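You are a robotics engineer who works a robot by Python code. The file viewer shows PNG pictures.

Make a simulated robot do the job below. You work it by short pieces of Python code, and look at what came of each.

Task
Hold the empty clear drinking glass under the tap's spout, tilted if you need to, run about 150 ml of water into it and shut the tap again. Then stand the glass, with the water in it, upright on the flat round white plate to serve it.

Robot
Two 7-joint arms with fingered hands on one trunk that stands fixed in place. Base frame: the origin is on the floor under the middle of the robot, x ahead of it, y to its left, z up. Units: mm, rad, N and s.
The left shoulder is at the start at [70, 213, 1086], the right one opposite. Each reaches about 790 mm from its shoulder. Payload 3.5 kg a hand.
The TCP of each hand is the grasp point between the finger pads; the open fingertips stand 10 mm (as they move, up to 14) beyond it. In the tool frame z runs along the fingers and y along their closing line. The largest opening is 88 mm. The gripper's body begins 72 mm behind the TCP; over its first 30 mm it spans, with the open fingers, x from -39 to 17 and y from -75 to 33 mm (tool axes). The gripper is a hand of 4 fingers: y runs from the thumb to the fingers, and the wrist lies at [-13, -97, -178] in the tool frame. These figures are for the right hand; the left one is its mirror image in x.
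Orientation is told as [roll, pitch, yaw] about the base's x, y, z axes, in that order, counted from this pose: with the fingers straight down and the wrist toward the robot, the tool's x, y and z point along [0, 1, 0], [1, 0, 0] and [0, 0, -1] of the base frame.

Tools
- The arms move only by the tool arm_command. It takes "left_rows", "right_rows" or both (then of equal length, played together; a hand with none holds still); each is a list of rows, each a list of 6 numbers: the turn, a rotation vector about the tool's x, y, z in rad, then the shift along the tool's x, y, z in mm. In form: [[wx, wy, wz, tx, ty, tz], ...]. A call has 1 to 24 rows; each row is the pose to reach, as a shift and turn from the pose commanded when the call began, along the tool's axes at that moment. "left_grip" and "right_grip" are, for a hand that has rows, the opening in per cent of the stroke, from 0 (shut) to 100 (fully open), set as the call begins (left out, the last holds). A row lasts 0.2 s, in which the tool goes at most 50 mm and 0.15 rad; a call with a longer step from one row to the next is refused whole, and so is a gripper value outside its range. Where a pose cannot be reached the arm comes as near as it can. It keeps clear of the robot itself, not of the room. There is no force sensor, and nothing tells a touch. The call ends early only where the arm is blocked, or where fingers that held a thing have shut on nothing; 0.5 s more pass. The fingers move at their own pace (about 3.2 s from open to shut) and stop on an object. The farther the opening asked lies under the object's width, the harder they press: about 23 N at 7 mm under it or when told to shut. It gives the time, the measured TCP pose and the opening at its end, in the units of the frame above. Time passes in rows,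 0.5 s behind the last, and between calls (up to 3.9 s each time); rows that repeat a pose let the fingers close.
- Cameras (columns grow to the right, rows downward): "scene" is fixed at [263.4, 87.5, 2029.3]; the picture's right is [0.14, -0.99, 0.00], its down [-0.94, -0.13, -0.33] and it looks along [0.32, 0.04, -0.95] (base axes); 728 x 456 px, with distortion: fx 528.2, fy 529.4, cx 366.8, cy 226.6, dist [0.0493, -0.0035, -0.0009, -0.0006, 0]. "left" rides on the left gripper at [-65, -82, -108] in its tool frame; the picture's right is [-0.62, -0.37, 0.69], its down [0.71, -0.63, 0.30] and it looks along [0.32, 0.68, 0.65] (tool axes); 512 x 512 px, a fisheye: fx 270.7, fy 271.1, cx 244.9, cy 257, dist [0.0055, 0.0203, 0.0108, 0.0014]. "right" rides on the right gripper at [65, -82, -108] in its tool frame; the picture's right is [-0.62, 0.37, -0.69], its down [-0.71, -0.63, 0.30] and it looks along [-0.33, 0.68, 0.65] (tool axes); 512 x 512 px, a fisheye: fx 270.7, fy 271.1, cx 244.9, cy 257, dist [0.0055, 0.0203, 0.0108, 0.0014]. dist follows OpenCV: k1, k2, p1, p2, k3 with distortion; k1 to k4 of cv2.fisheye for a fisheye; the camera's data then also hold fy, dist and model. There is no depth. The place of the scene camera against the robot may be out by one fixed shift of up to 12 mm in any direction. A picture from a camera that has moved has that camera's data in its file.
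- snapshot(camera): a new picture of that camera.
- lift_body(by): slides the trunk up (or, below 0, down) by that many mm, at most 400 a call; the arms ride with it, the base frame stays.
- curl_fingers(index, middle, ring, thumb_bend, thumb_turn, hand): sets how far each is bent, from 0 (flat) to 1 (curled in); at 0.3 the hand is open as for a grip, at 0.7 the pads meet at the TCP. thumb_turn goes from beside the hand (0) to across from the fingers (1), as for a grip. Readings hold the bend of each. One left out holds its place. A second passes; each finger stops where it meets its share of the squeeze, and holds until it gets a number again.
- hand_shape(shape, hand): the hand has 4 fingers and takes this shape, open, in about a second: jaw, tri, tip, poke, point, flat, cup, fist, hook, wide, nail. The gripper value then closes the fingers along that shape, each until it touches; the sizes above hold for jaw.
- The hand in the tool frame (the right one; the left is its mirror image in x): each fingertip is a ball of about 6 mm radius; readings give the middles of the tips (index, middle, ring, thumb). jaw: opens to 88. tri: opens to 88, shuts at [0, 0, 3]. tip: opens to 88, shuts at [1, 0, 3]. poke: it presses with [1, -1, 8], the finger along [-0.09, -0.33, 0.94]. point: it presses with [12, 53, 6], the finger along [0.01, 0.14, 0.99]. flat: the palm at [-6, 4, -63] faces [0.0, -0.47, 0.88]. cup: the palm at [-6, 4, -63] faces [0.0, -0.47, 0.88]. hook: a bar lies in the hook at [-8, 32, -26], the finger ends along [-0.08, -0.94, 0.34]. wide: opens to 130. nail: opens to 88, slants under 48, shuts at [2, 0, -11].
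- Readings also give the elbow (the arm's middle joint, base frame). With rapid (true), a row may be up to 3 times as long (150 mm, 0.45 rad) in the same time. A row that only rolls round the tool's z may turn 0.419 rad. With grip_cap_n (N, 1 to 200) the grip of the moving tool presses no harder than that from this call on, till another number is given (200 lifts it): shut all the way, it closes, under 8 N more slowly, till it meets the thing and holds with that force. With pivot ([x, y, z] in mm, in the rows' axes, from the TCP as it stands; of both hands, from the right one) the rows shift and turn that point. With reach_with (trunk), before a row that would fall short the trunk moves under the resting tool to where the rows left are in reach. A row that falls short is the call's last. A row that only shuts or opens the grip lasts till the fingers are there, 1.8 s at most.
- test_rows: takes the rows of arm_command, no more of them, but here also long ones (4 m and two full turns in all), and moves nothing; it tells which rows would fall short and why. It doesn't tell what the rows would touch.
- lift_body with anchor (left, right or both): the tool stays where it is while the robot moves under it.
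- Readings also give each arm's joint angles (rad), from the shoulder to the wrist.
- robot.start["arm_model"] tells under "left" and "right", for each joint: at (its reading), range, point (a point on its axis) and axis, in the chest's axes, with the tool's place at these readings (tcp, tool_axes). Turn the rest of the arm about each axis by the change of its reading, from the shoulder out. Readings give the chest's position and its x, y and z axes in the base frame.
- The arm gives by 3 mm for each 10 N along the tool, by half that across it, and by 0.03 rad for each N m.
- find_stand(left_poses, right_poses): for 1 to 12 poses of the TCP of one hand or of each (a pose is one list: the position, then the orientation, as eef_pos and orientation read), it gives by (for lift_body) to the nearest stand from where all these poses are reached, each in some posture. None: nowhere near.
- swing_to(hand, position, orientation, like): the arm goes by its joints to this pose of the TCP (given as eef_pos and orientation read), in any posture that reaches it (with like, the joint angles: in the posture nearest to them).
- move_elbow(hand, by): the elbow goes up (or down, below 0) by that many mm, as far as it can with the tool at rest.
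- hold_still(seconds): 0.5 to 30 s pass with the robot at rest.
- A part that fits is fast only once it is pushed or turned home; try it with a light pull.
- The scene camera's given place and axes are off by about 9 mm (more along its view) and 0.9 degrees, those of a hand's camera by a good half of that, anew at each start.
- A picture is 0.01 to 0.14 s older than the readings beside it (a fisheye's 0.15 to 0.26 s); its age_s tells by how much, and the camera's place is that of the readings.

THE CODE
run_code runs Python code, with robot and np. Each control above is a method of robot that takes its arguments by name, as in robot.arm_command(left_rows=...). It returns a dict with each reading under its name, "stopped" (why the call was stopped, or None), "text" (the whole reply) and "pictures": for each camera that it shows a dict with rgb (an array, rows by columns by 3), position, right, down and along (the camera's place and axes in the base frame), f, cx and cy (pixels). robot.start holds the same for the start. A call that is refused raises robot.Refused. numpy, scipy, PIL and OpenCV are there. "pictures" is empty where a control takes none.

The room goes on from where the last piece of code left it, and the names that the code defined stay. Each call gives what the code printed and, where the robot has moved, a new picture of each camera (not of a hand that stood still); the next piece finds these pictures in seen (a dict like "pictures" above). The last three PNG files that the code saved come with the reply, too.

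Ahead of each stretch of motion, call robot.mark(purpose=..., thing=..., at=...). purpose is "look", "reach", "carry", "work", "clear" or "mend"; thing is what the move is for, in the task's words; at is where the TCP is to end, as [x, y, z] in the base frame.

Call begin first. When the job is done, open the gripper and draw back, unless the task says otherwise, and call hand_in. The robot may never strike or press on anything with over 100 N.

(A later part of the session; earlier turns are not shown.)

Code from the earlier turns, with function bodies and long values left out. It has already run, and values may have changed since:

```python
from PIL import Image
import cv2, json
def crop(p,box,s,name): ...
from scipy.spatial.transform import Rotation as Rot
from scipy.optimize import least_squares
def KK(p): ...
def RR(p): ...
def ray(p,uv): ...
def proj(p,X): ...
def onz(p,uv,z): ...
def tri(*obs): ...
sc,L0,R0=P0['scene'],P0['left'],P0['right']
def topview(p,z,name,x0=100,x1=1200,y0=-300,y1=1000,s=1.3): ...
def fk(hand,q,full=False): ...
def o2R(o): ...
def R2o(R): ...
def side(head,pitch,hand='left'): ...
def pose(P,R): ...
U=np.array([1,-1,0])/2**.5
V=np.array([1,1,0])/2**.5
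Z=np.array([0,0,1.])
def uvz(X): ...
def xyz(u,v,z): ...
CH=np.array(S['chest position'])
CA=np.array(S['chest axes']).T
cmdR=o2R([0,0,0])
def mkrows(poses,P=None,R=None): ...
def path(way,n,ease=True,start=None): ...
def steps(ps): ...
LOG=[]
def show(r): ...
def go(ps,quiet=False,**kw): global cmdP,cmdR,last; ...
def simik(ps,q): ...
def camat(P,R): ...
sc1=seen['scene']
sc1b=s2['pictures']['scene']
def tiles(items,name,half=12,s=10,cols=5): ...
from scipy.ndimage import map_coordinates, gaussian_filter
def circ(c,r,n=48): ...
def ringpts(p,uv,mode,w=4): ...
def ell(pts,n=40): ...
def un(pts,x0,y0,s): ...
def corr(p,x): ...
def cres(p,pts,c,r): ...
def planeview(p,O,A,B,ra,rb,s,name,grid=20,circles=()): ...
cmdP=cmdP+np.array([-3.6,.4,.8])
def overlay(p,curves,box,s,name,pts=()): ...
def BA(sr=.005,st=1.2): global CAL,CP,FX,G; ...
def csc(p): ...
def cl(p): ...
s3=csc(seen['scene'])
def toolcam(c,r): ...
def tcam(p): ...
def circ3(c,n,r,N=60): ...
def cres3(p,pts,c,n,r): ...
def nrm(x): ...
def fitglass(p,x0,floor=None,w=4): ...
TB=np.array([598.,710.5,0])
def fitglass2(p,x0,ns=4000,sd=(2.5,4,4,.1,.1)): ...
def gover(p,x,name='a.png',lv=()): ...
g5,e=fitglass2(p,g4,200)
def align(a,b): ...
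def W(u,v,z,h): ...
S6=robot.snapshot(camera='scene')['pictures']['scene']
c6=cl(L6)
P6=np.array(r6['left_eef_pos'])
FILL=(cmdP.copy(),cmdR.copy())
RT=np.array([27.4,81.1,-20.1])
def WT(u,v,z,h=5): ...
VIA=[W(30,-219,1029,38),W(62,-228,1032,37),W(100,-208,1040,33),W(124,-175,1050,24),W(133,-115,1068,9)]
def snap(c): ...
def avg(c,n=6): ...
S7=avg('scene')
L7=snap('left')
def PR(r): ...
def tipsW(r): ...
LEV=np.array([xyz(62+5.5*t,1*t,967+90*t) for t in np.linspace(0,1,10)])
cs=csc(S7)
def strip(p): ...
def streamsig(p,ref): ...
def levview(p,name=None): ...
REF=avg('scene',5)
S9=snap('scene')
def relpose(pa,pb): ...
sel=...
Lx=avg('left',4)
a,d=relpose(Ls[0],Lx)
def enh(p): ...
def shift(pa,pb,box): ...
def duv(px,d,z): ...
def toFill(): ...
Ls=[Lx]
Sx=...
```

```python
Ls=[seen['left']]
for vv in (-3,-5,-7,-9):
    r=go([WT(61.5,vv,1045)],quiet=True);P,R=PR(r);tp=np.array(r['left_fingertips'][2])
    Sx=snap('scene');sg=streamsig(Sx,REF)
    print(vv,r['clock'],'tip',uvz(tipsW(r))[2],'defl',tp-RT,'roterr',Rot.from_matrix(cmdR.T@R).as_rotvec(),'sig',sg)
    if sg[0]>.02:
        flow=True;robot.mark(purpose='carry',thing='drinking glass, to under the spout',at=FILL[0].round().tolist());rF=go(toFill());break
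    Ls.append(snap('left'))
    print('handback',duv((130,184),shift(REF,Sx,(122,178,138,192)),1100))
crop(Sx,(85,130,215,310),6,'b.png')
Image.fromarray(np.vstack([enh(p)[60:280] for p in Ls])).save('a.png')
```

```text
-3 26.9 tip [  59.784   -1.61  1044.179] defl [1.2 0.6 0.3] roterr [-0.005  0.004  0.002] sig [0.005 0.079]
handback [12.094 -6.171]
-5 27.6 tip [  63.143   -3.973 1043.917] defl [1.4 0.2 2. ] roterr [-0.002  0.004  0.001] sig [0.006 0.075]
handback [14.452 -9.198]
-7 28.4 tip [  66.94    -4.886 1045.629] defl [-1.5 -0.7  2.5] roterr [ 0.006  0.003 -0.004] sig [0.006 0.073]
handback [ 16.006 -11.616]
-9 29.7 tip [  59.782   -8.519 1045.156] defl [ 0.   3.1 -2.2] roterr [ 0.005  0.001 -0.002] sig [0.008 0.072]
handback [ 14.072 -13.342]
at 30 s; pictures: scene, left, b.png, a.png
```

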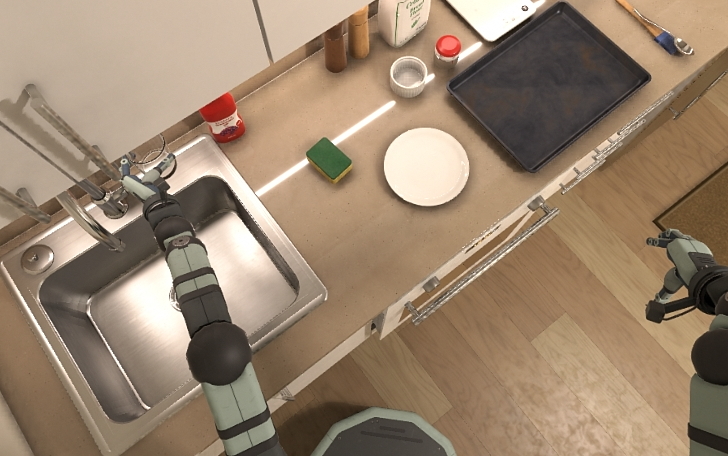

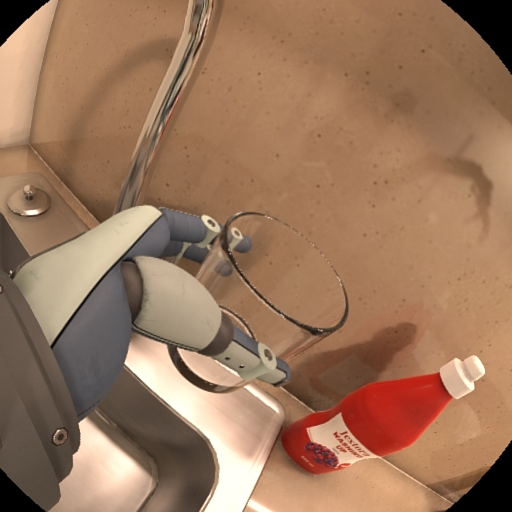

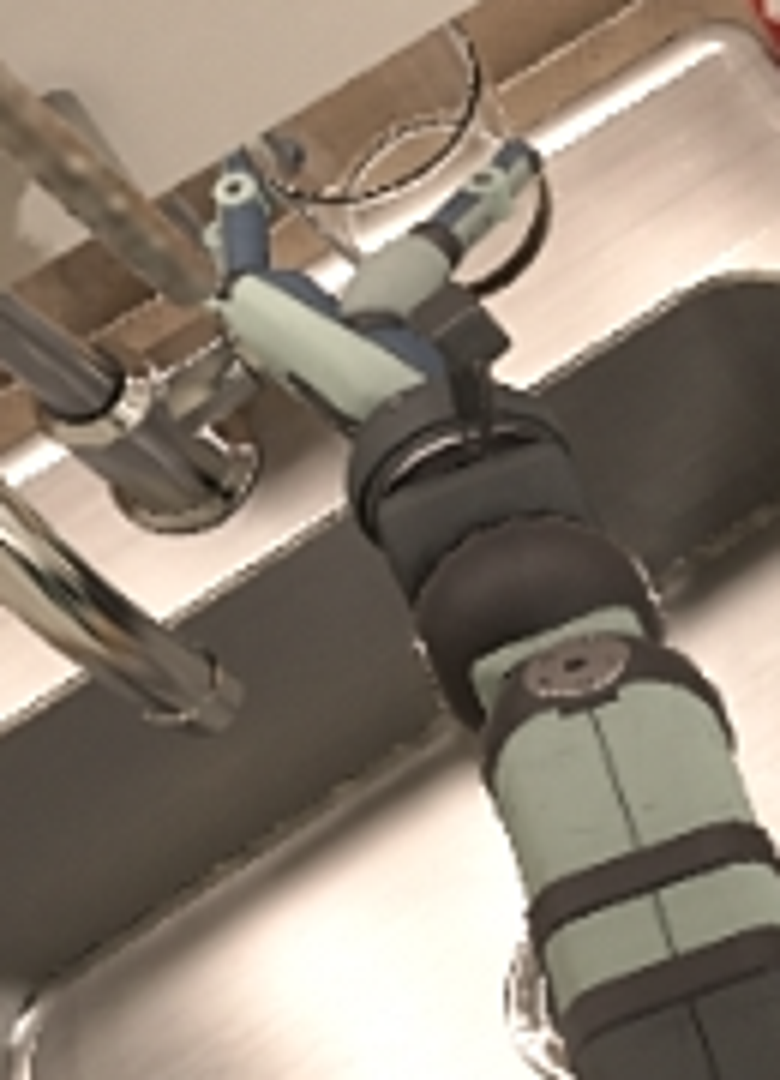

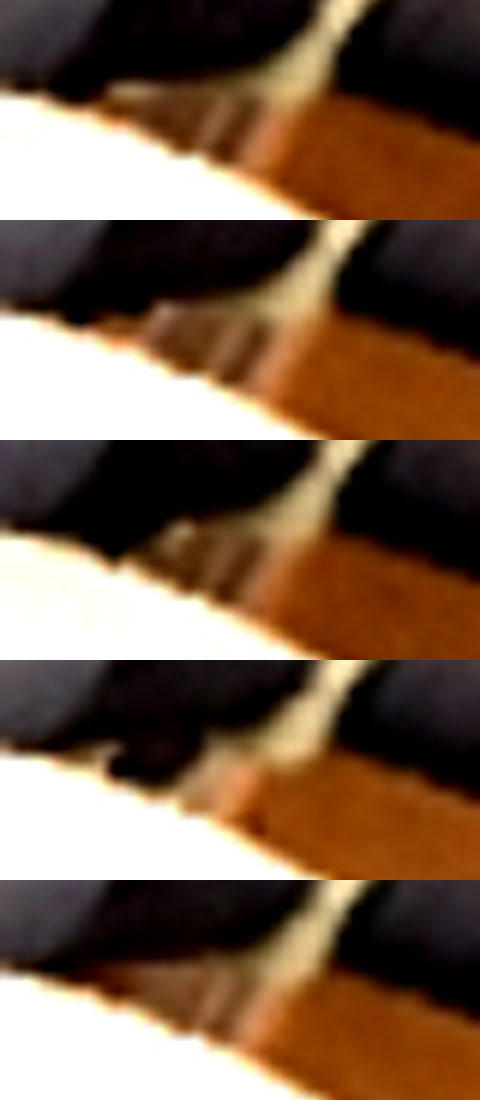

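```python
S10=avg('scene',8);L10=avg('left',4)
Image.fromarray(np.hstack([levview(S7),levview(S10)])).save('a.png')
def prof(p,z0=1050,z1=1057):
    us=np.arange(58,80,1.);o=[]
    g=np.array(p['rgb'],float)
    for u in us:
        uv=proj(cs,np.array([xyz(u,0,z) for z in np.arange(z0,z1)]));o.append([map_coordinates(g[...,k],(uv[:,1],uv[:,0]),order=3).mean() for k in (0,2)])
    return np.array(o).T.round().astype(int)
print(np.arange(58,80));print(prof(S7));print(prof(S10))
Image.fromarray(np.hstack([overlay(csc(p),[],(102,152,132,182),18,None) for p in (S7,S10)])).save('b.png')
overlay(cl(L10),[LEV,np.array([xyz(0,0,z) for z in range(980,1200,10)])],(100,160,240,300),7,'c.png',pts=tipsW(last));
```

```text
[58 59 60 61 62 63 64 65 66 67 68 69 70 71 72 73 74 75 76 77 78 79]
[[131 130 129 131 139 137 118 100  93  92  97 107 118 120 111 102 102 104 105 104 102 102]
 [ 86  82  80  83  92  94  80  67  64  65  70  80  89  88  76  66  65  67  67  66  64  65]]
[[130 129 128 130 138 135 113  94  90  91  94 105 118 123 114 105 104 106 106 105 104 103]
 [ 86  82  79  82  92  93  77  63  62  65  69  78  90  92  81  69  67  68  68  67  66  66]]
at 30 s; pictures: a.png, b.png, c.png
```

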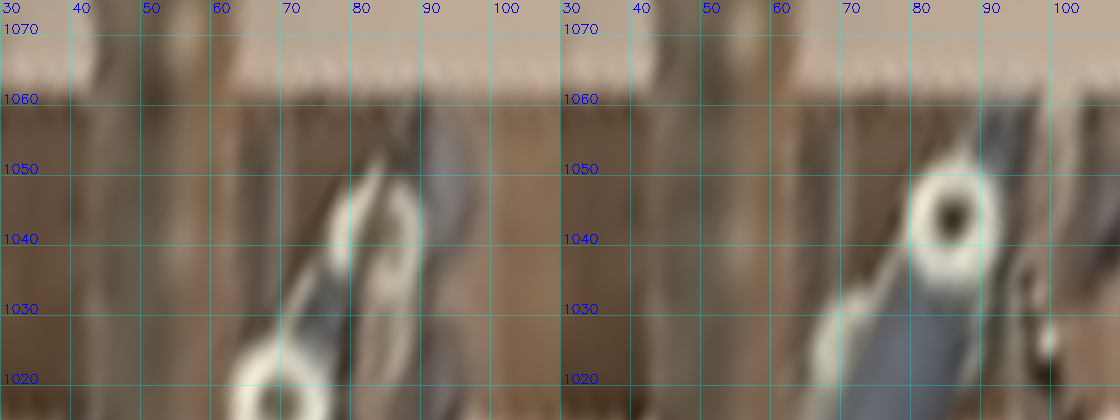

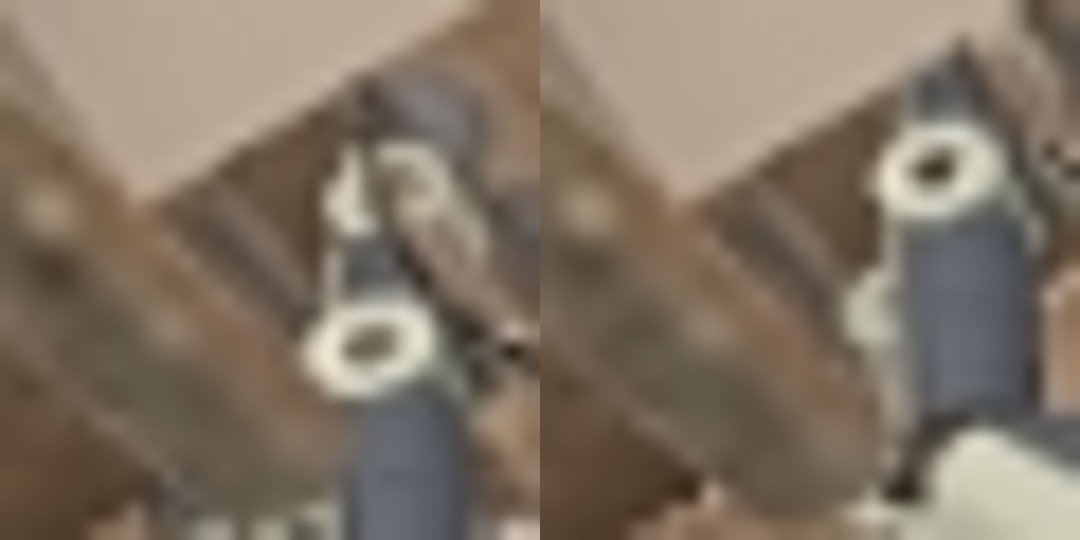

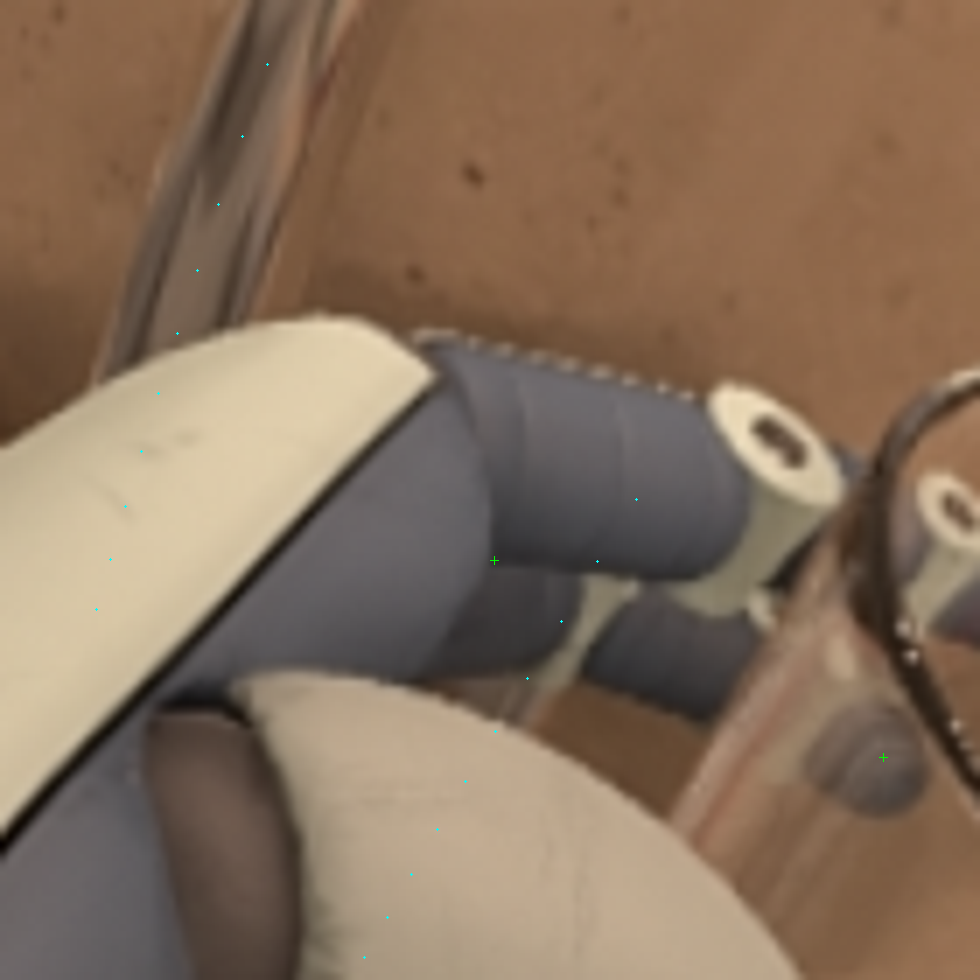

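```python
S10=avg('scene',16)
A=np.array(S7['rgb'],float);B=np.array(S10['rgb'],float)
E=dict(S7);E['rgb']=np.mean([np.array(p['rgb'],float) for p in (sc,sc1,sc1b,s3,S6)],0);E0=E['rgb']
def nz(I): return I*(A[140:160,60:100].mean((0,1))/I[140:160,60:100].mean((0,1)))
out=[]
for X,Y in ((A,nz(E0)),(nz(B),A),(nz(B),nz(E0))):
    d=(X-Y).mean(2)[154:180,104:130];out.append(cv2.resize(np.clip(128+10*d,0,255).astype(np.uint8),None,fx=14,fy=14,interpolation=cv2.INTER_NEAREST))
top=np.hstack([cv2.resize(np.clip((I.mean(2)[154:180,104:130]-50)*3,0,255).astype(np.uint8),None,fx=14,fy=14,interpolation=cv2.INTER_NEAREST) for I in (nz(E0),A,nz(B))])
Image.fromarray(np.vstack([top,np.hstack(out)])).save('a.png')
print(prof(E));print(prof(S7));print(prof(S10))
print('static',shift(S7,S10,(60,190,110,240)),shift(E,S10,(60,190,110,240)))
for r in LOG[-10:]:
    P,R=PR(r);q=r['left_joint angles'];p,T=fk('left',q);print(r['clock'],uvz(P+R@RT),uvz(CA@(p+T@RT)+CH),r['left_fingertips'][2],r['left_bend'][2],r['chest position'])
print(robot.test_rows(left_rows=[[0]*6])['text'])
```

```text
[[131 130 129 132 138 137 119  98  90  92 100 112 124 131 131 129 131 133 133 133 133 134]
 [ 86  83  81  83  92  95  81  66  61  65  74  84  93  96  91  86  85  85  85  85  84  85]]
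[[131 130 129 131 139 137 118 100  93  92  97 107 118 120 111 102 102 104 105 104 102 102]
 [ 86  82  80  83  92  94  80  67  64  65  70  80  89  88  76  66  65  67  67  66  64  65]]
[[130 129 128 131 138 135 113  94  90  91  94 105 118 123 114 105 104 106 106 106 104 103]
 [ 86  82  79  83  93  94  77  63  62  65  69  78  90  92  81  69  67  68  68  67  65  65]]
static [-0.023 -0.046] [ 0.072 -0.068]
22.1 [  49.202    5.274 1044.222] [  46.324    3.279 1047.263] [27.4, 81.1, -20.1] 0.0 [4.1, 0.6, 1085.9]
23.7 [  58.053    5.364 1044.002] [  55.288    2.756 1046.594] [28.5, 81.9, -21.3] 0.0 [3.9, 1.0, 1085.9]
24.4 [  59.69     4.558 1044.021] [  58.122    2.756 1047.946] [28.2, 84.2, -22.9] 0.0 [4.6, 1.6, 1085.0]
24.9 [  58.214    6.497 1044.349] [  57.216    3.126 1047.028] [25.9, 81.5, -21.4] 0.0 [2.9, 1.8, 1085.6]
25.6 [  60.941    3.635 1044.456] [  60.214    1.389 1048.747] [28.2, 84.2, -22.4] 0.0 [3.4, 2.0, 1085.6]
26.3 [  58.425    0.274 1043.911] [  57.326   -1.7   1048.472] [28.3, 82.2, -20.7] 0.0 [2.1, 1.3, 1084.2]
26.9 [  60.092   -1.913 1045.485] [  58.981   -3.741 1048.402] [28.6, 81.7, -19.8] 0.0 [2.0, 1.1, 1084.2]
27.6 [  62.042   -5.198 1045.73 ] [  59.778   -6.759 1049.153] [28.8, 81.3, -18.1] 0.0 [3.1, 0.7, 1085.8]
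28.4 [  64.707   -6.611 1044.616] [  61.871   -8.753 1049.462] [25.9, 80.4, -17.6] 0.0 [3.2, 2.1, 1085.2]
29.7 [  63.56    -8.942 1045.119] [  60.172  -10.796 1049.461] [27.4, 84.2, -22.3] 0.0 [3.2, 2.3, 1085.2]
every row is in reach
left fingertips at the last pose, as now bent (base frame): [[671.0, 632.0, 1081.0], [667.0, 629.0, 1060.0], [635.0, 664.0, 1045.0], [672.0, 547.0, 1073.0]]
at 30 s; pictures: scene, a.png
```

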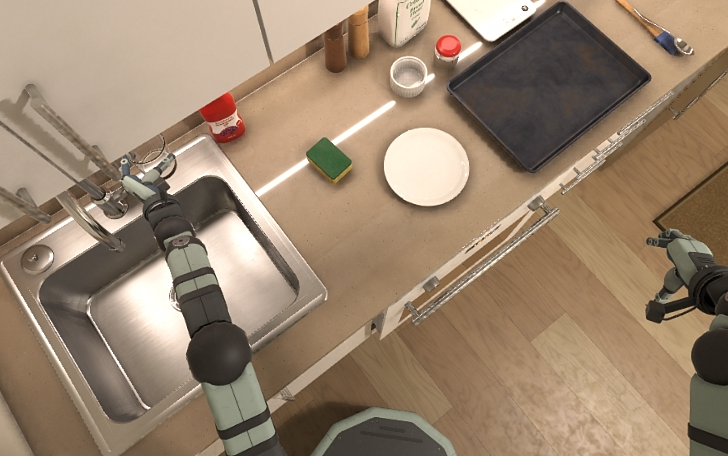

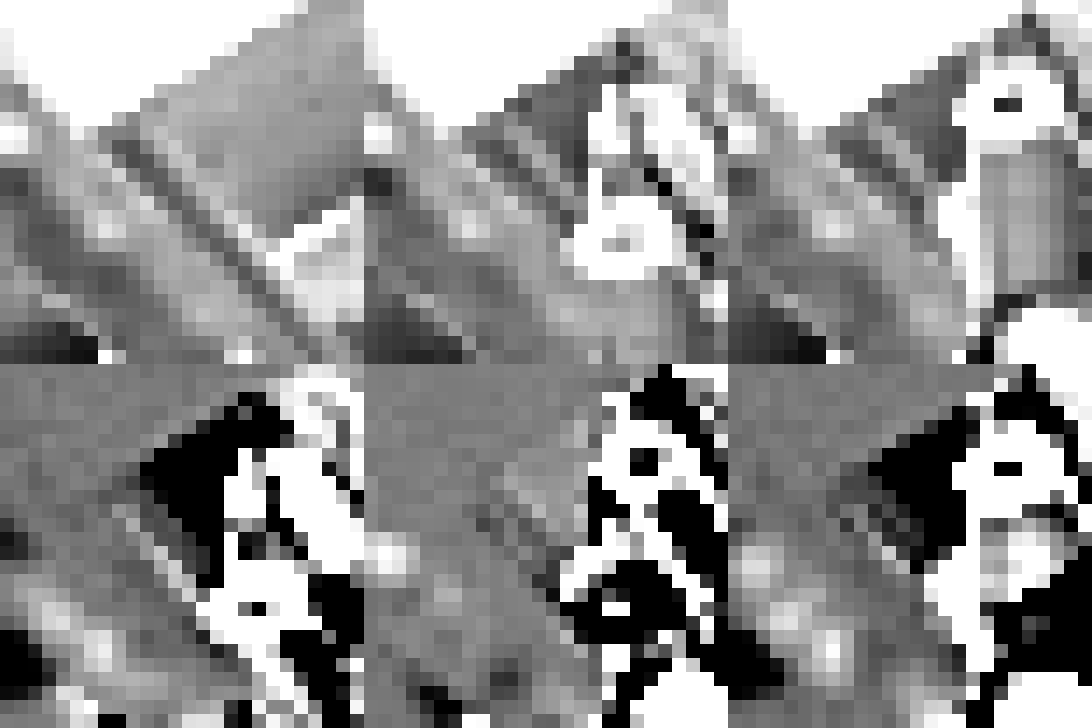

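```python
def toFill():
    P=uvz(cmdP+cmdR@RT)
    return path([WT(P[0]-8,-4,1046),WT(P[0]-9,-30,1045)]+VIA[::-1]+[FILL],10)
robot.mark(purpose='work',thing='tap lever, open a little',at=WT(66,10,1046)[0].round().tolist())
def rep(r,tag):
    global Sx,sg
    P,R=PR(r);tp=np.array(r['left_fingertips'][2]);Sx=snap('scene');sg=streamsig(Sx,REF)
    print(tag,r['clock'],'rigid',uvz(P+R@RT),'tip',uvz(tipsW(r))[2],'defl',tp-RT,'roterr',Rot.from_matrix(cmdR.T@R).as_rotvec(),'sig',sg)
    return sg[0]>.02
def handpos(Sx): return duv((155,160),shift(REF,Sx,(143,160,158,176)),1085)+[49.2,5.3]
Ls=[];Ss=[]
for uu in (62,64,66):
    ps=[WT(uu,10,1046)] if uu>62 else [WT(53,-8,1046),WT(50,0,1046),WT(51,9,1046),WT(56,10,1046),WT(59,10,1046),WT(62,10,1046)]
    r=go(ps,quiet=True)
    if rep(r,uu):
        flow=True;robot.mark(purpose='carry',thing='drinking glass, to under the spout',at=FILL[0].round().tolist());rF=go(toFill());break
    Ls.append(snap('left'));Ss.append(Sx)
    if uu-uvz(PR(r)[0]+PR(r)[1]@RT)[0]>4.5: break
for s_ in Ss: print('hand',handpos(s_))
crop(Sx,(85,130,215,310),6,'b.png')
if Ls: Image.fromarray(np.hstack([overlay(cl(p),[LEV],(140,225,210,295),5,None) for p in Ls])).save('a.png')
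```

```text
62 31.4 rigid [  61.277   11.651 1045.299] tip [  55.224   10.598 1045.091] defl [ 0.7  3.9 -4.7] roterr [ 0.002  0.002 -0.   ] sig [0.005 0.137]
64 32.1 rigid [  59.784   10.981 1047.193] tip [  57.291   10.592 1046.69 ] defl [ 0.7  1.7 -1.8] roterr [-0.004  0.007  0.005] sig [0.008 0.136]
66 32.7 rigid [  59.612   11.196 1045.638] tip [  55.522   12.202 1045.976] defl [-0.4  3.7 -2. ] roterr [-0.009  0.006  0.002] sig [0.006 0.105]
hand [62.162 13.374]
hand [60.611 13.779]
hand [62.322 13.568]
at 33 s; pictures: scene, left, b.png, a.png
```

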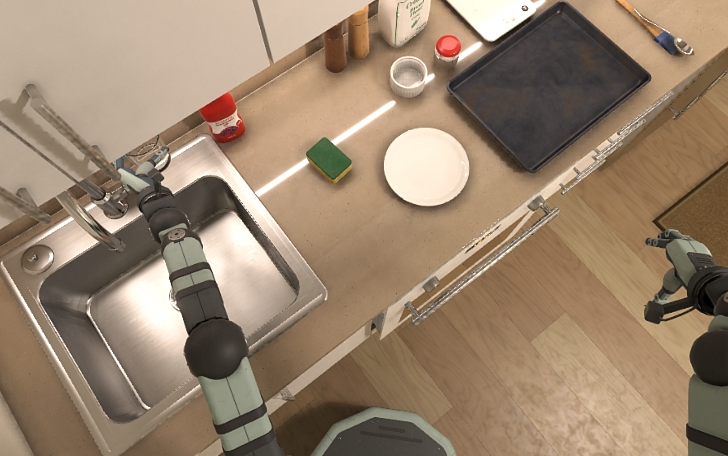

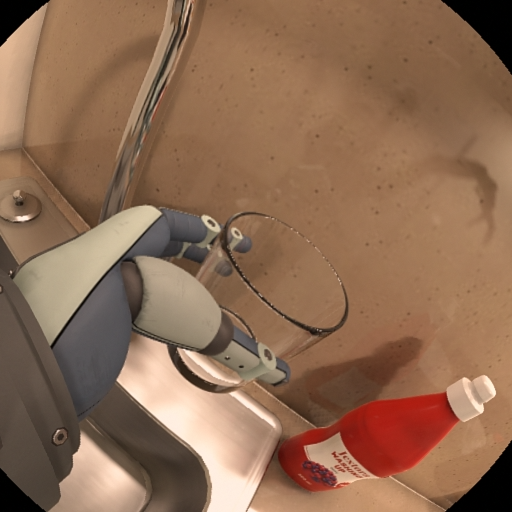

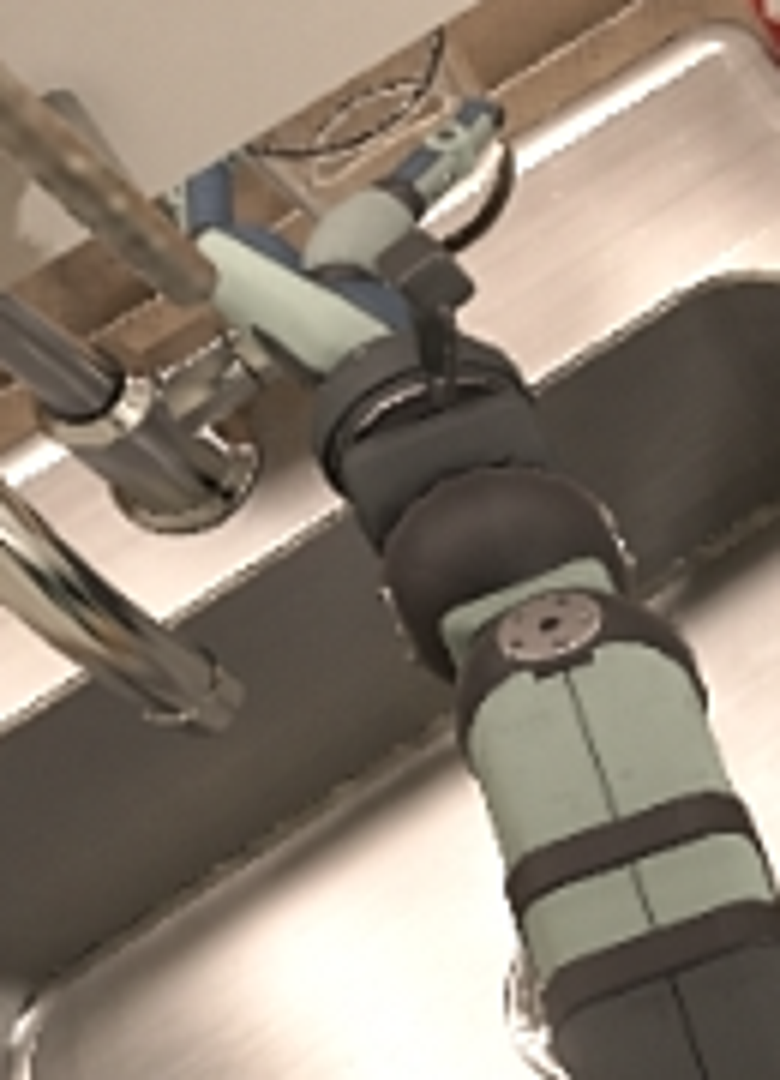

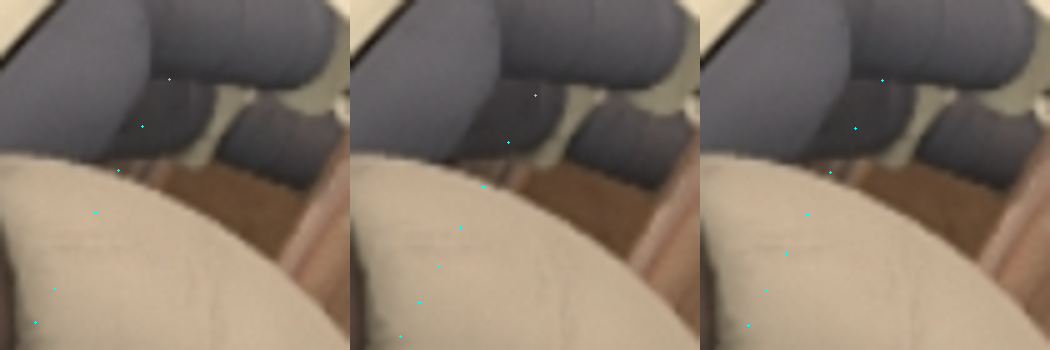

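```python
Ls=[seen['left']];Ss=[]
def toFill():
    P=uvz(cmdP+cmdR@RT)
    a=WT(50,P[1],1046)
    return [a]+path([WT(50,P[1]-30,1045)]+VIA[::-1]+[FILL],10,start=a)
for vv in (7,4,1):
    r=go([WT(65,vv,1046)],quiet=True)
    if rep(r,vv):
        flow=True;robot.mark(purpose='carry',thing='drinking glass, to under the spout',at=FILL[0].round().tolist());rF=go(toFill());break
    Ls.append(snap('left'));Ss.append(Sx)
for s_ in Ss: print('hand',handpos(s_))
crop(Sx,(85,130,215,310),6,'b.png')
Image.fromarray(np.vstack([enh(p)[60:280] for p in Ls])).save('a.png')
```

```text
7 33.2 rigid [  59.909    8.659 1045.674] tip [  55.823    9.673 1046.029] defl [-0.4  3.7 -2. ] roterr [-0.008  0.008  0.007] sig [0.005 0.12 ]
4 33.9 rigid [  60.969    5.653 1045.745] tip [  56.887    6.686 1046.093] defl [-0.4  3.7 -2. ] roterr [-0.003  0.006  0.007] sig [0.004 0.105]
1 34.6 rigid [  60.312    2.031 1047.045] tip [  56.227    3.052 1047.393] defl [-0.4  3.7 -2. ] roterr [-0.006  0.006  0.006] sig [0.007 0.097]
hand [61.914 10.978]
hand [62.232  7.253]
hand [61.999  3.633]
at 35 s; pictures: scene, left, b.png, a.png
```

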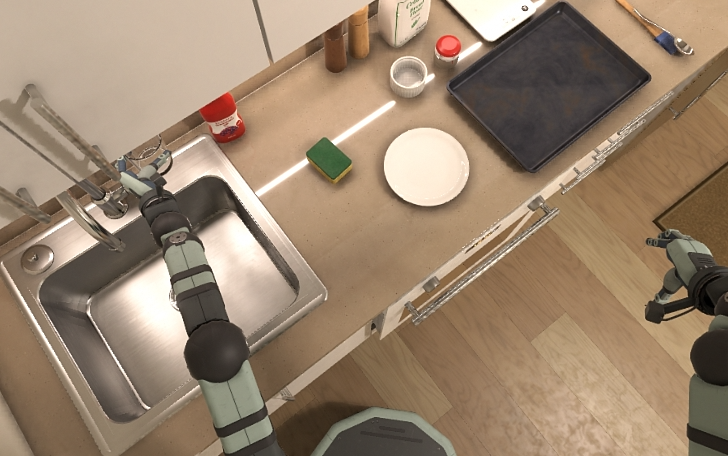

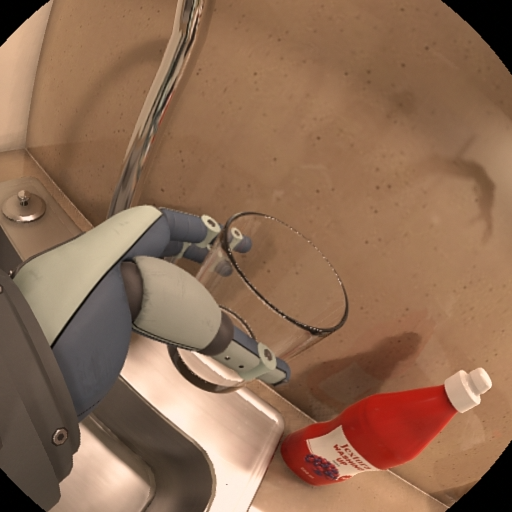

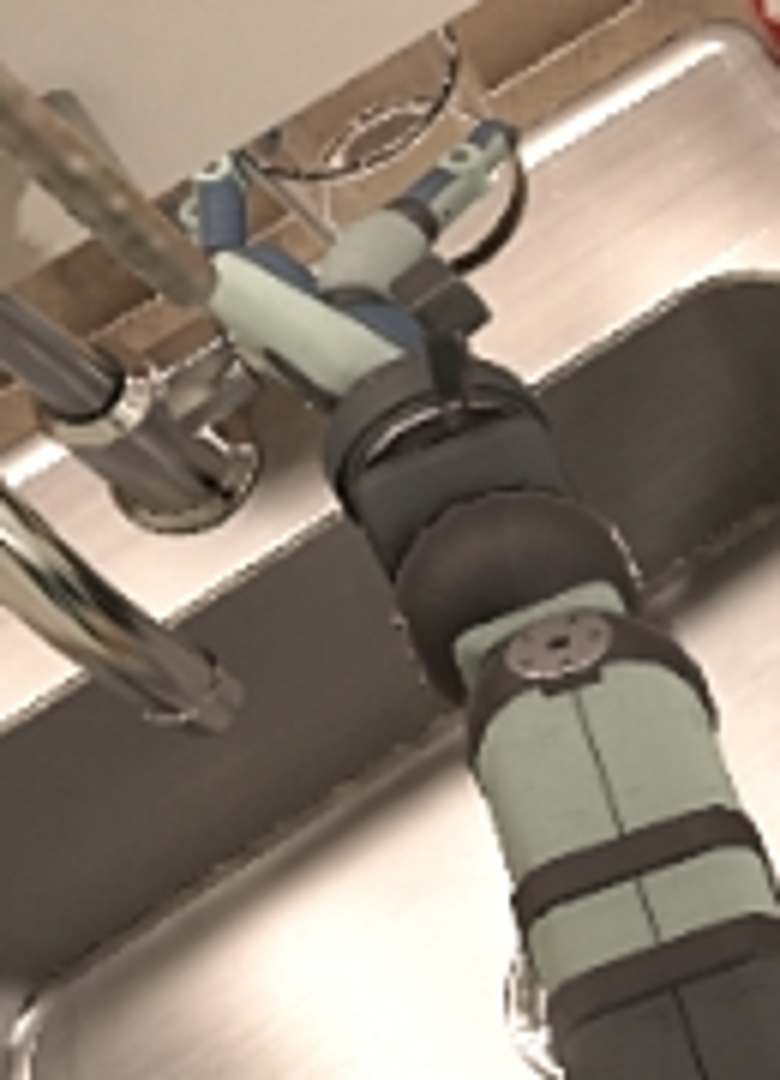

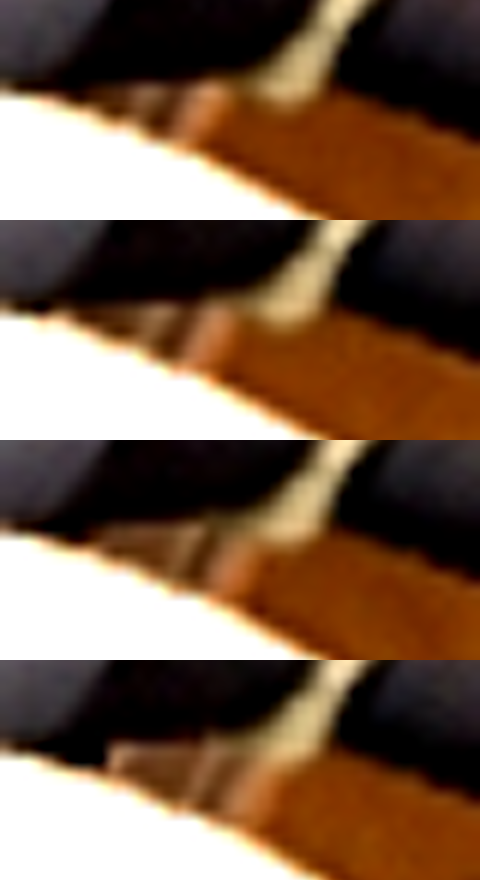

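```python
print('wall foot',uvz(onz(cs,(245,97),900)),uvz(onz(cs,(300,64),900)),uvz(onz(cl(L7),(40,146),900)),uvz(onz(c6,(245,188),900)))
for v in (64,70,76):
    pass
ims=[planeview(c,TB+70*V,U,Z,(40,280),(1000,1200),2.2,None) for c in (cl(L7),c6,CP['L1'])]
Image.fromarray(np.clip((np.hstack(ims).astype(float)-90)*2.5,0,255).astype(np.uint8)).save('a.png')
for h in (20,25,30,35):
    P,R=WT(74,17,1046,h);rim=uvz(P+R@g5[:3])
    print(h,uvz(P),'rim far edge v',rim[1]+40,robot.test_rows(left_rows=mkrows([WT(55,-14,1046),WT(88,-12,1046,h),WT(74,17,1046,h)]))['text'].split('left fingertips')[0])
planeview(csc(S6),P6+[0,0,-28],-np.cross(Z,[np.cos(np.radians(38)),np.sin(np.radians(38)),0]),np.array([np.cos(np.radians(38)),np.sin(np.radians(38)),0]),(-110,20),(-100,30),6,'b.png');
```

```text
wall foot [391.451  70.427 900.   ] [553.907  66.186 900.   ] [-365.773   77.395  900.   ] [-375.351   80.505  900.   ]
20 [ 154.735    6.694 1079.281] rim far edge v 50.29672264047356 every row is in reach

25 [ 155.326   13.77  1079.281] rim far edge v 57.350157118693126 every row is in reach

30 [ 155.298   20.87  1079.281] rim far edge v 64.40092668980884 left hand would fall short: row 3 (row 3: the arm is stretched; short by 7.0 mm and 0.0 rad; no clear posture reaches the last pose from here; with reach_with the robot looks for a place from which the rows are in reach)

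35 [ 154.651   27.941 1079.281] rim far edge v 71.39537074001343 left hand would fall short: row 2, 3 (row 2: the arm is stretched; short by 4.0 mm and 0.035 rad; no clear posture reaches the last pose from here; with reach_with the robot looks for a place from which the rows are in reach)
at 35 s; pictures: scene, a.png, b.png
```

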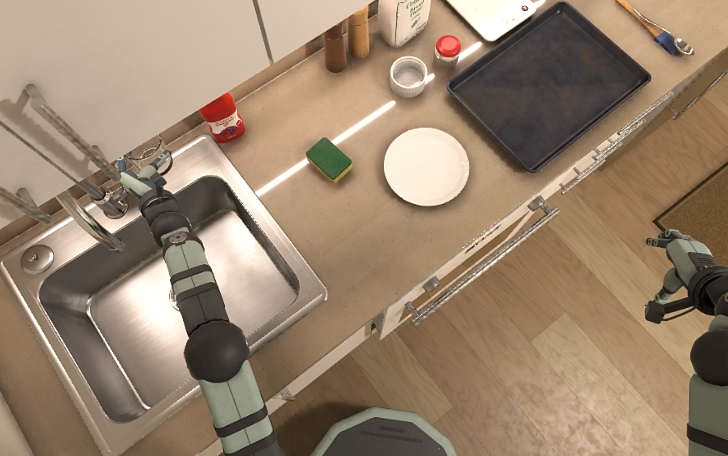

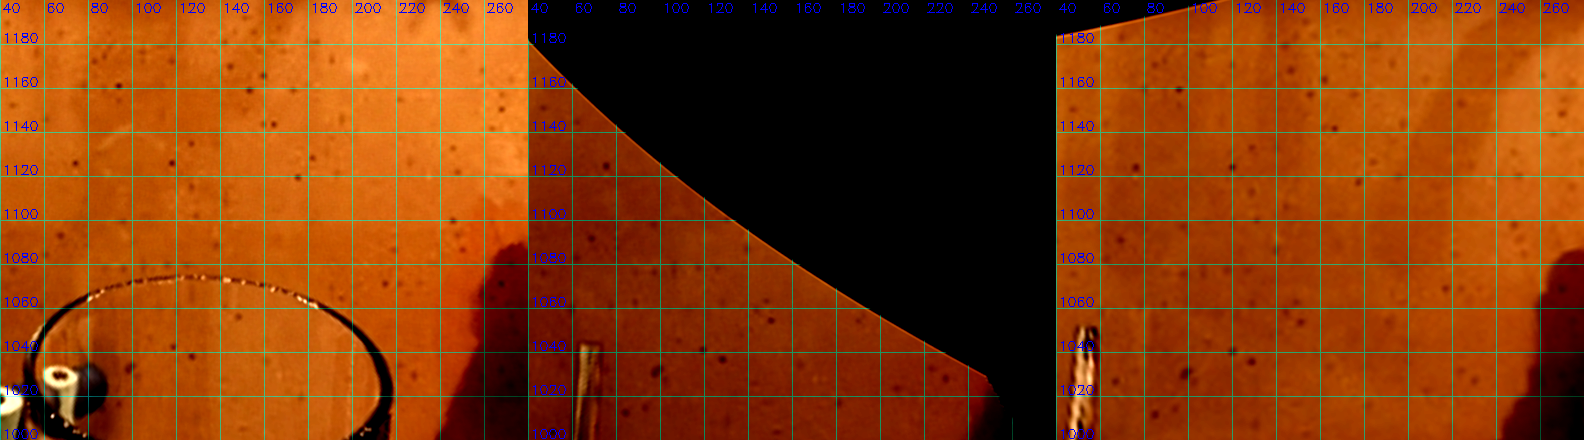

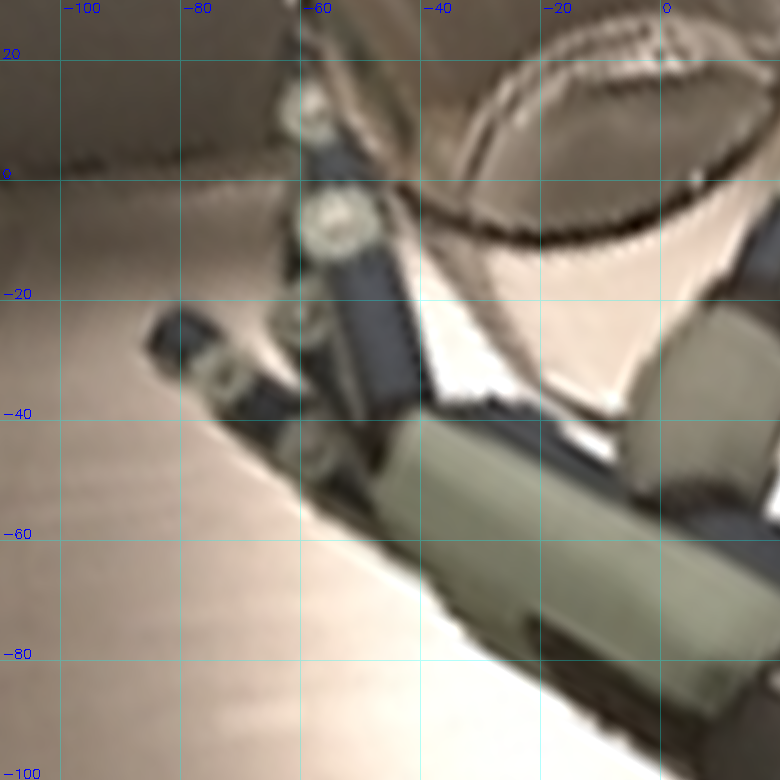

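```python
HK=25
VIA2=[W(30,-219,1029,38),W(62,-228,1032,37),W(100,-208,1040,34),W(128,-170,1050,29),W(150,-100,1068,26)]
def toFill():
    P=uvz(cmdP+cmdR@RT)
    a=WT(P[0]+15,P[1]+1,1046,HK)
    return [a]+path([WT(P[0]+17,P[1]-30,1046,HK)]+VIA2[::-1]+[FILL],10,start=a)
robot.mark(purpose='work',thing='tap lever, open a little',at=WT(68,5,1046,HK)[0].round().tolist())
ps=[WT(55,-1,1046),WT(54,-13,1046,7),WT(68,-19,1046,12),WT(84,-14,1046,18),WT(86,0,1046,23),WT(79,12,1046,HK),WT(75,16,1046,HK),WT(71,15,1046,HK),WT(67.5,14,1046,HK)]
print(steps(ps))
Ss=[S10]
for vv in (14,11,8):
    r=go(ps if vv==14 else [WT(67.5,vv,1046,HK)],quiet=True)
    if rep(r,vv):
        flow=True;Ss.append(Sx);robot.mark(purpose='carry',thing='drinking glass, to under the spout',at=FILL[0].round().tolist());rF=go(toFill());break
    Ss.append(Sx)
if not flow: print(steps(toFill()))
def levview(p,name=None): return planeview(csc(p),TB,U,Z,(50,100),(960,1075),6,name,grid=10)
Image.fromarray(np.hstack([levview(s_) for s_ in Ss])).save('a.png')
crop(Sx,(85,130,215,310),6,'b.png')
```

```text
(np.float64(22.243625489868514), 0.10471975511965972)
14 36.7 rigid [  70.532   17.186 1044.669] tip [  70.727   17.993 1044.681] defl [-0.2  0.1  0.8] roterr [ 0.003 -0.001 -0.002] sig [0.009 0.074]
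11 37.3 rigid [  68.614   14.577 1045.601] tip [  71.27    17.828 1044.805] defl [ 0.1 -1.2  4.1] roterr [ 0.007 -0.     0.002] sig [0.006 0.073]
8 37.9 rigid [  71.08    12.08  1044.873] tip [  73.743   15.328 1044.086] defl [ 0.1 -1.2  4.1] roterr [ 0.009 -0.002  0.001] sig [0.006 0.074]
(np.float64(42.01831342902152), 0.06506251629677881)
at 38 s; pictures: scene, left, a.png, b.png
```

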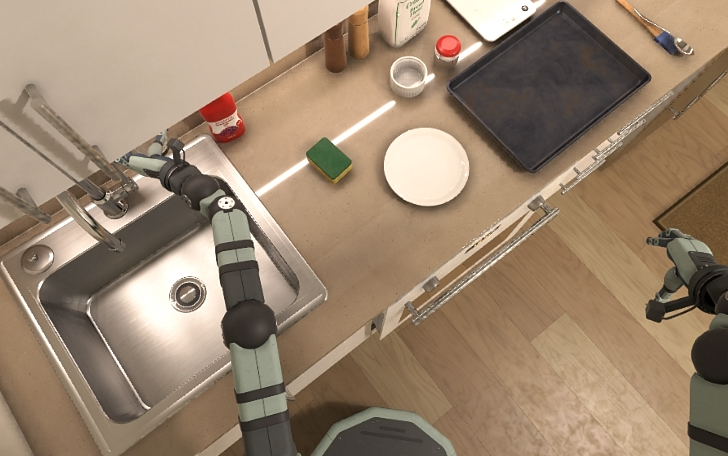

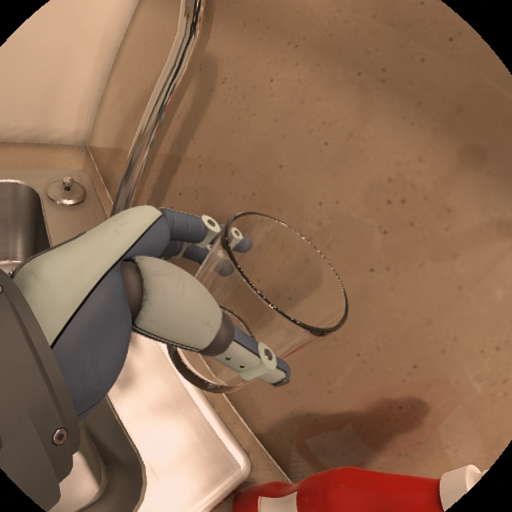

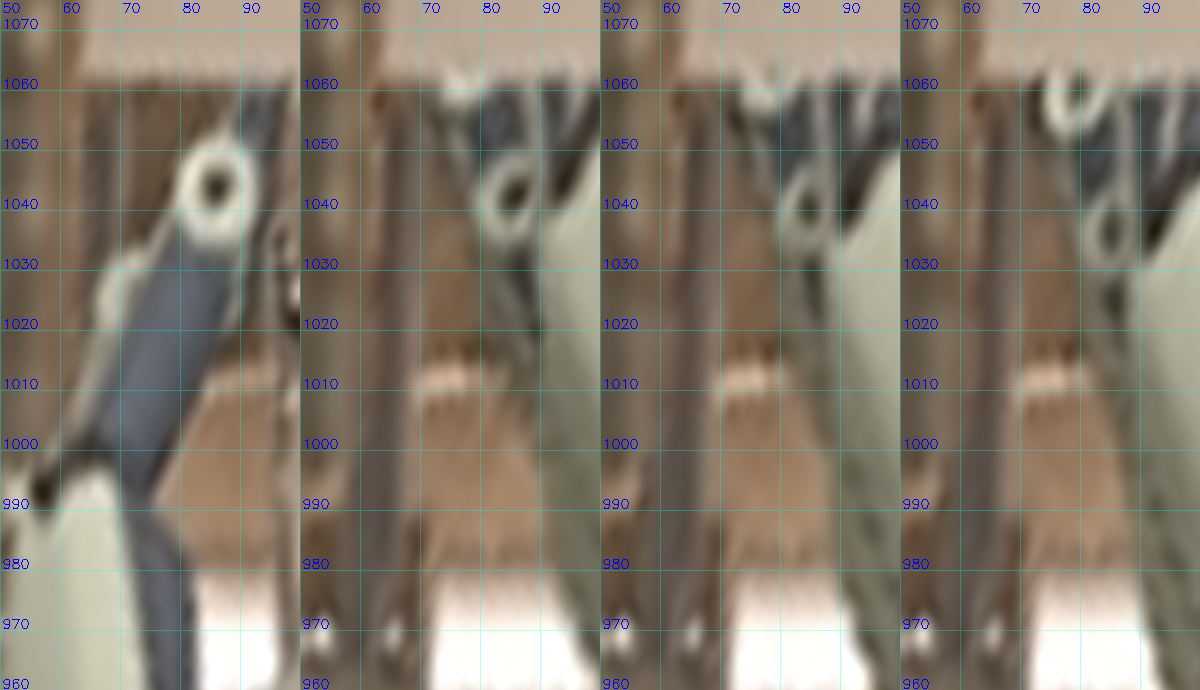

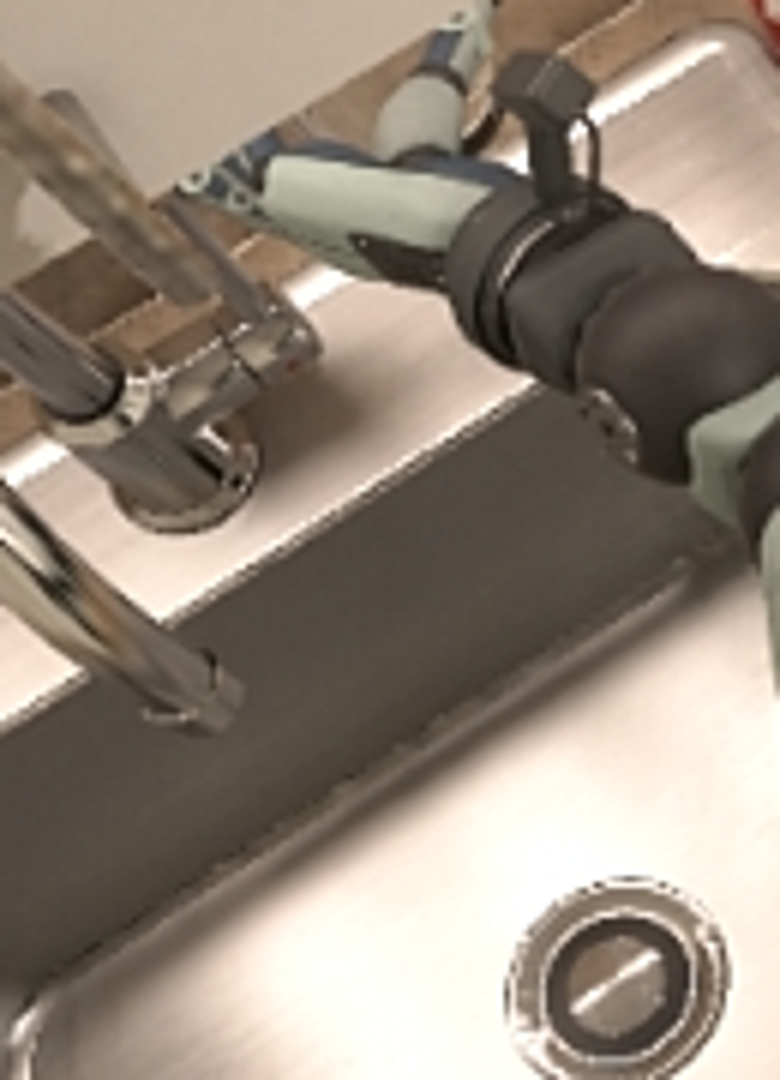

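```python
S11=avg('scene',16)
def vprof(p,u0=65.5,u1=69):
    g=np.array(p['rgb'],float);o=[]
    for z in np.arange(1044,1066,1.5):
        uv=proj(cs,np.array([xyz(u,0,z) for u in np.linspace(u0,u1,4)]));v=[map_coordinates(g[...,k],(uv[:,1],uv[:,0]),order=3).mean() for k in (0,2)];o.append([v[0],v[1],100*v[1]/v[0]])
    return np.array(o).T.round().astype(int)
print(np.arange(1044,1066,1.5))
for p in (E,S10,Ss[1],Ss[2],S11): print(vprof(p))
Image.fromarray(np.hstack([np.clip((overlay(csc(p),[],(102,152,142,198),10,None).astype(float)-30)*1.8,0,255).astype(np.uint8) for p in (E,S10,S11)])).save('b.png')
print(prof(E,1020,1040));print(prof(S11,1020,1040))
print(last['left_joint angles'],last['chest position'],last['chest axes'])
```

```text
[1044.  1045.5 1047.  1048.5 1050.  1051.5 1053.  1054.5 1056.  1057.5 1059.  1060.5 1062.  1063.5 1065. ]
[[101 101  99  97  97  96  96  99 105 108 113 127 152 176 187]
 [ 76  75  74  73  72  70  69  69  71  72  74  87 111 135 148]
 [ 75  75  75  75  74  73  71  70  68  66  65  68  73  77  79]]
[[ 96  95  94  92  92  92  93  96 101 103 107 123 149 175 188]
 [ 72  72  71  69  68  68  67  68  69  68  70  83 109 135 148]
 [ 75  75  75  75  74  73  72  70  69  66  65  68  73  77  79]]
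[[ 96  96  93  90  89  90  91  93  99 104 109 125 152 176 187]
 [ 72  71  70  67  66  67  66  67  70  71  73  87 112 136 148]
 [ 75  75  75  74  74  74  73  72  70  68  67  69  74  77  79]]
[[ 96  95  93  90  89  90  90  93  99 105 109 124 150 176 188]
 [ 72  71  70  67  66  65  65  67  70  72  74  86 111 136 149]
 [ 75  75  75  75  74  73  72  72  70  69  67  69  74  77  79]]
[[ 96  96  94  91  90  91  92  95 101 105 110 125 152 176 188]
 [ 72  72  71  68  67  67  66  67  70  71  73  87 112 137 149]
 [ 75  75  76  75  75  74  72  71  70  68  67  69  74  78  79]]
[[127 128 130 132 130 121 107  96  95 103 118 131 134 129 125 124 124 125 124 123 122 122]
 [ 84  83  84  87  88  84  75  69  70  78  91 100  98  88  80  77  76  76  75  74  73  73]]
[[118 118 119 121 120 109  95  89  94 104 115 124 127 126 126 126 125 124 120 115 112 112]
 [ 80  78  78  81  82  75  65  63  71  81  89  94  92  86  81  79  79  78  76  75  75  79]]
[1.95, 0.271, -0.361, 0.67, 0.559, -0.143, 1.929] [6.3, 1.0, 1085.1] [[1.0, -0.0001, -0.0049], [0.0001, 1.0, -0.0008], [0.0049, 0.0008, 1.0]]
at 38 s; pictures: b.png
```

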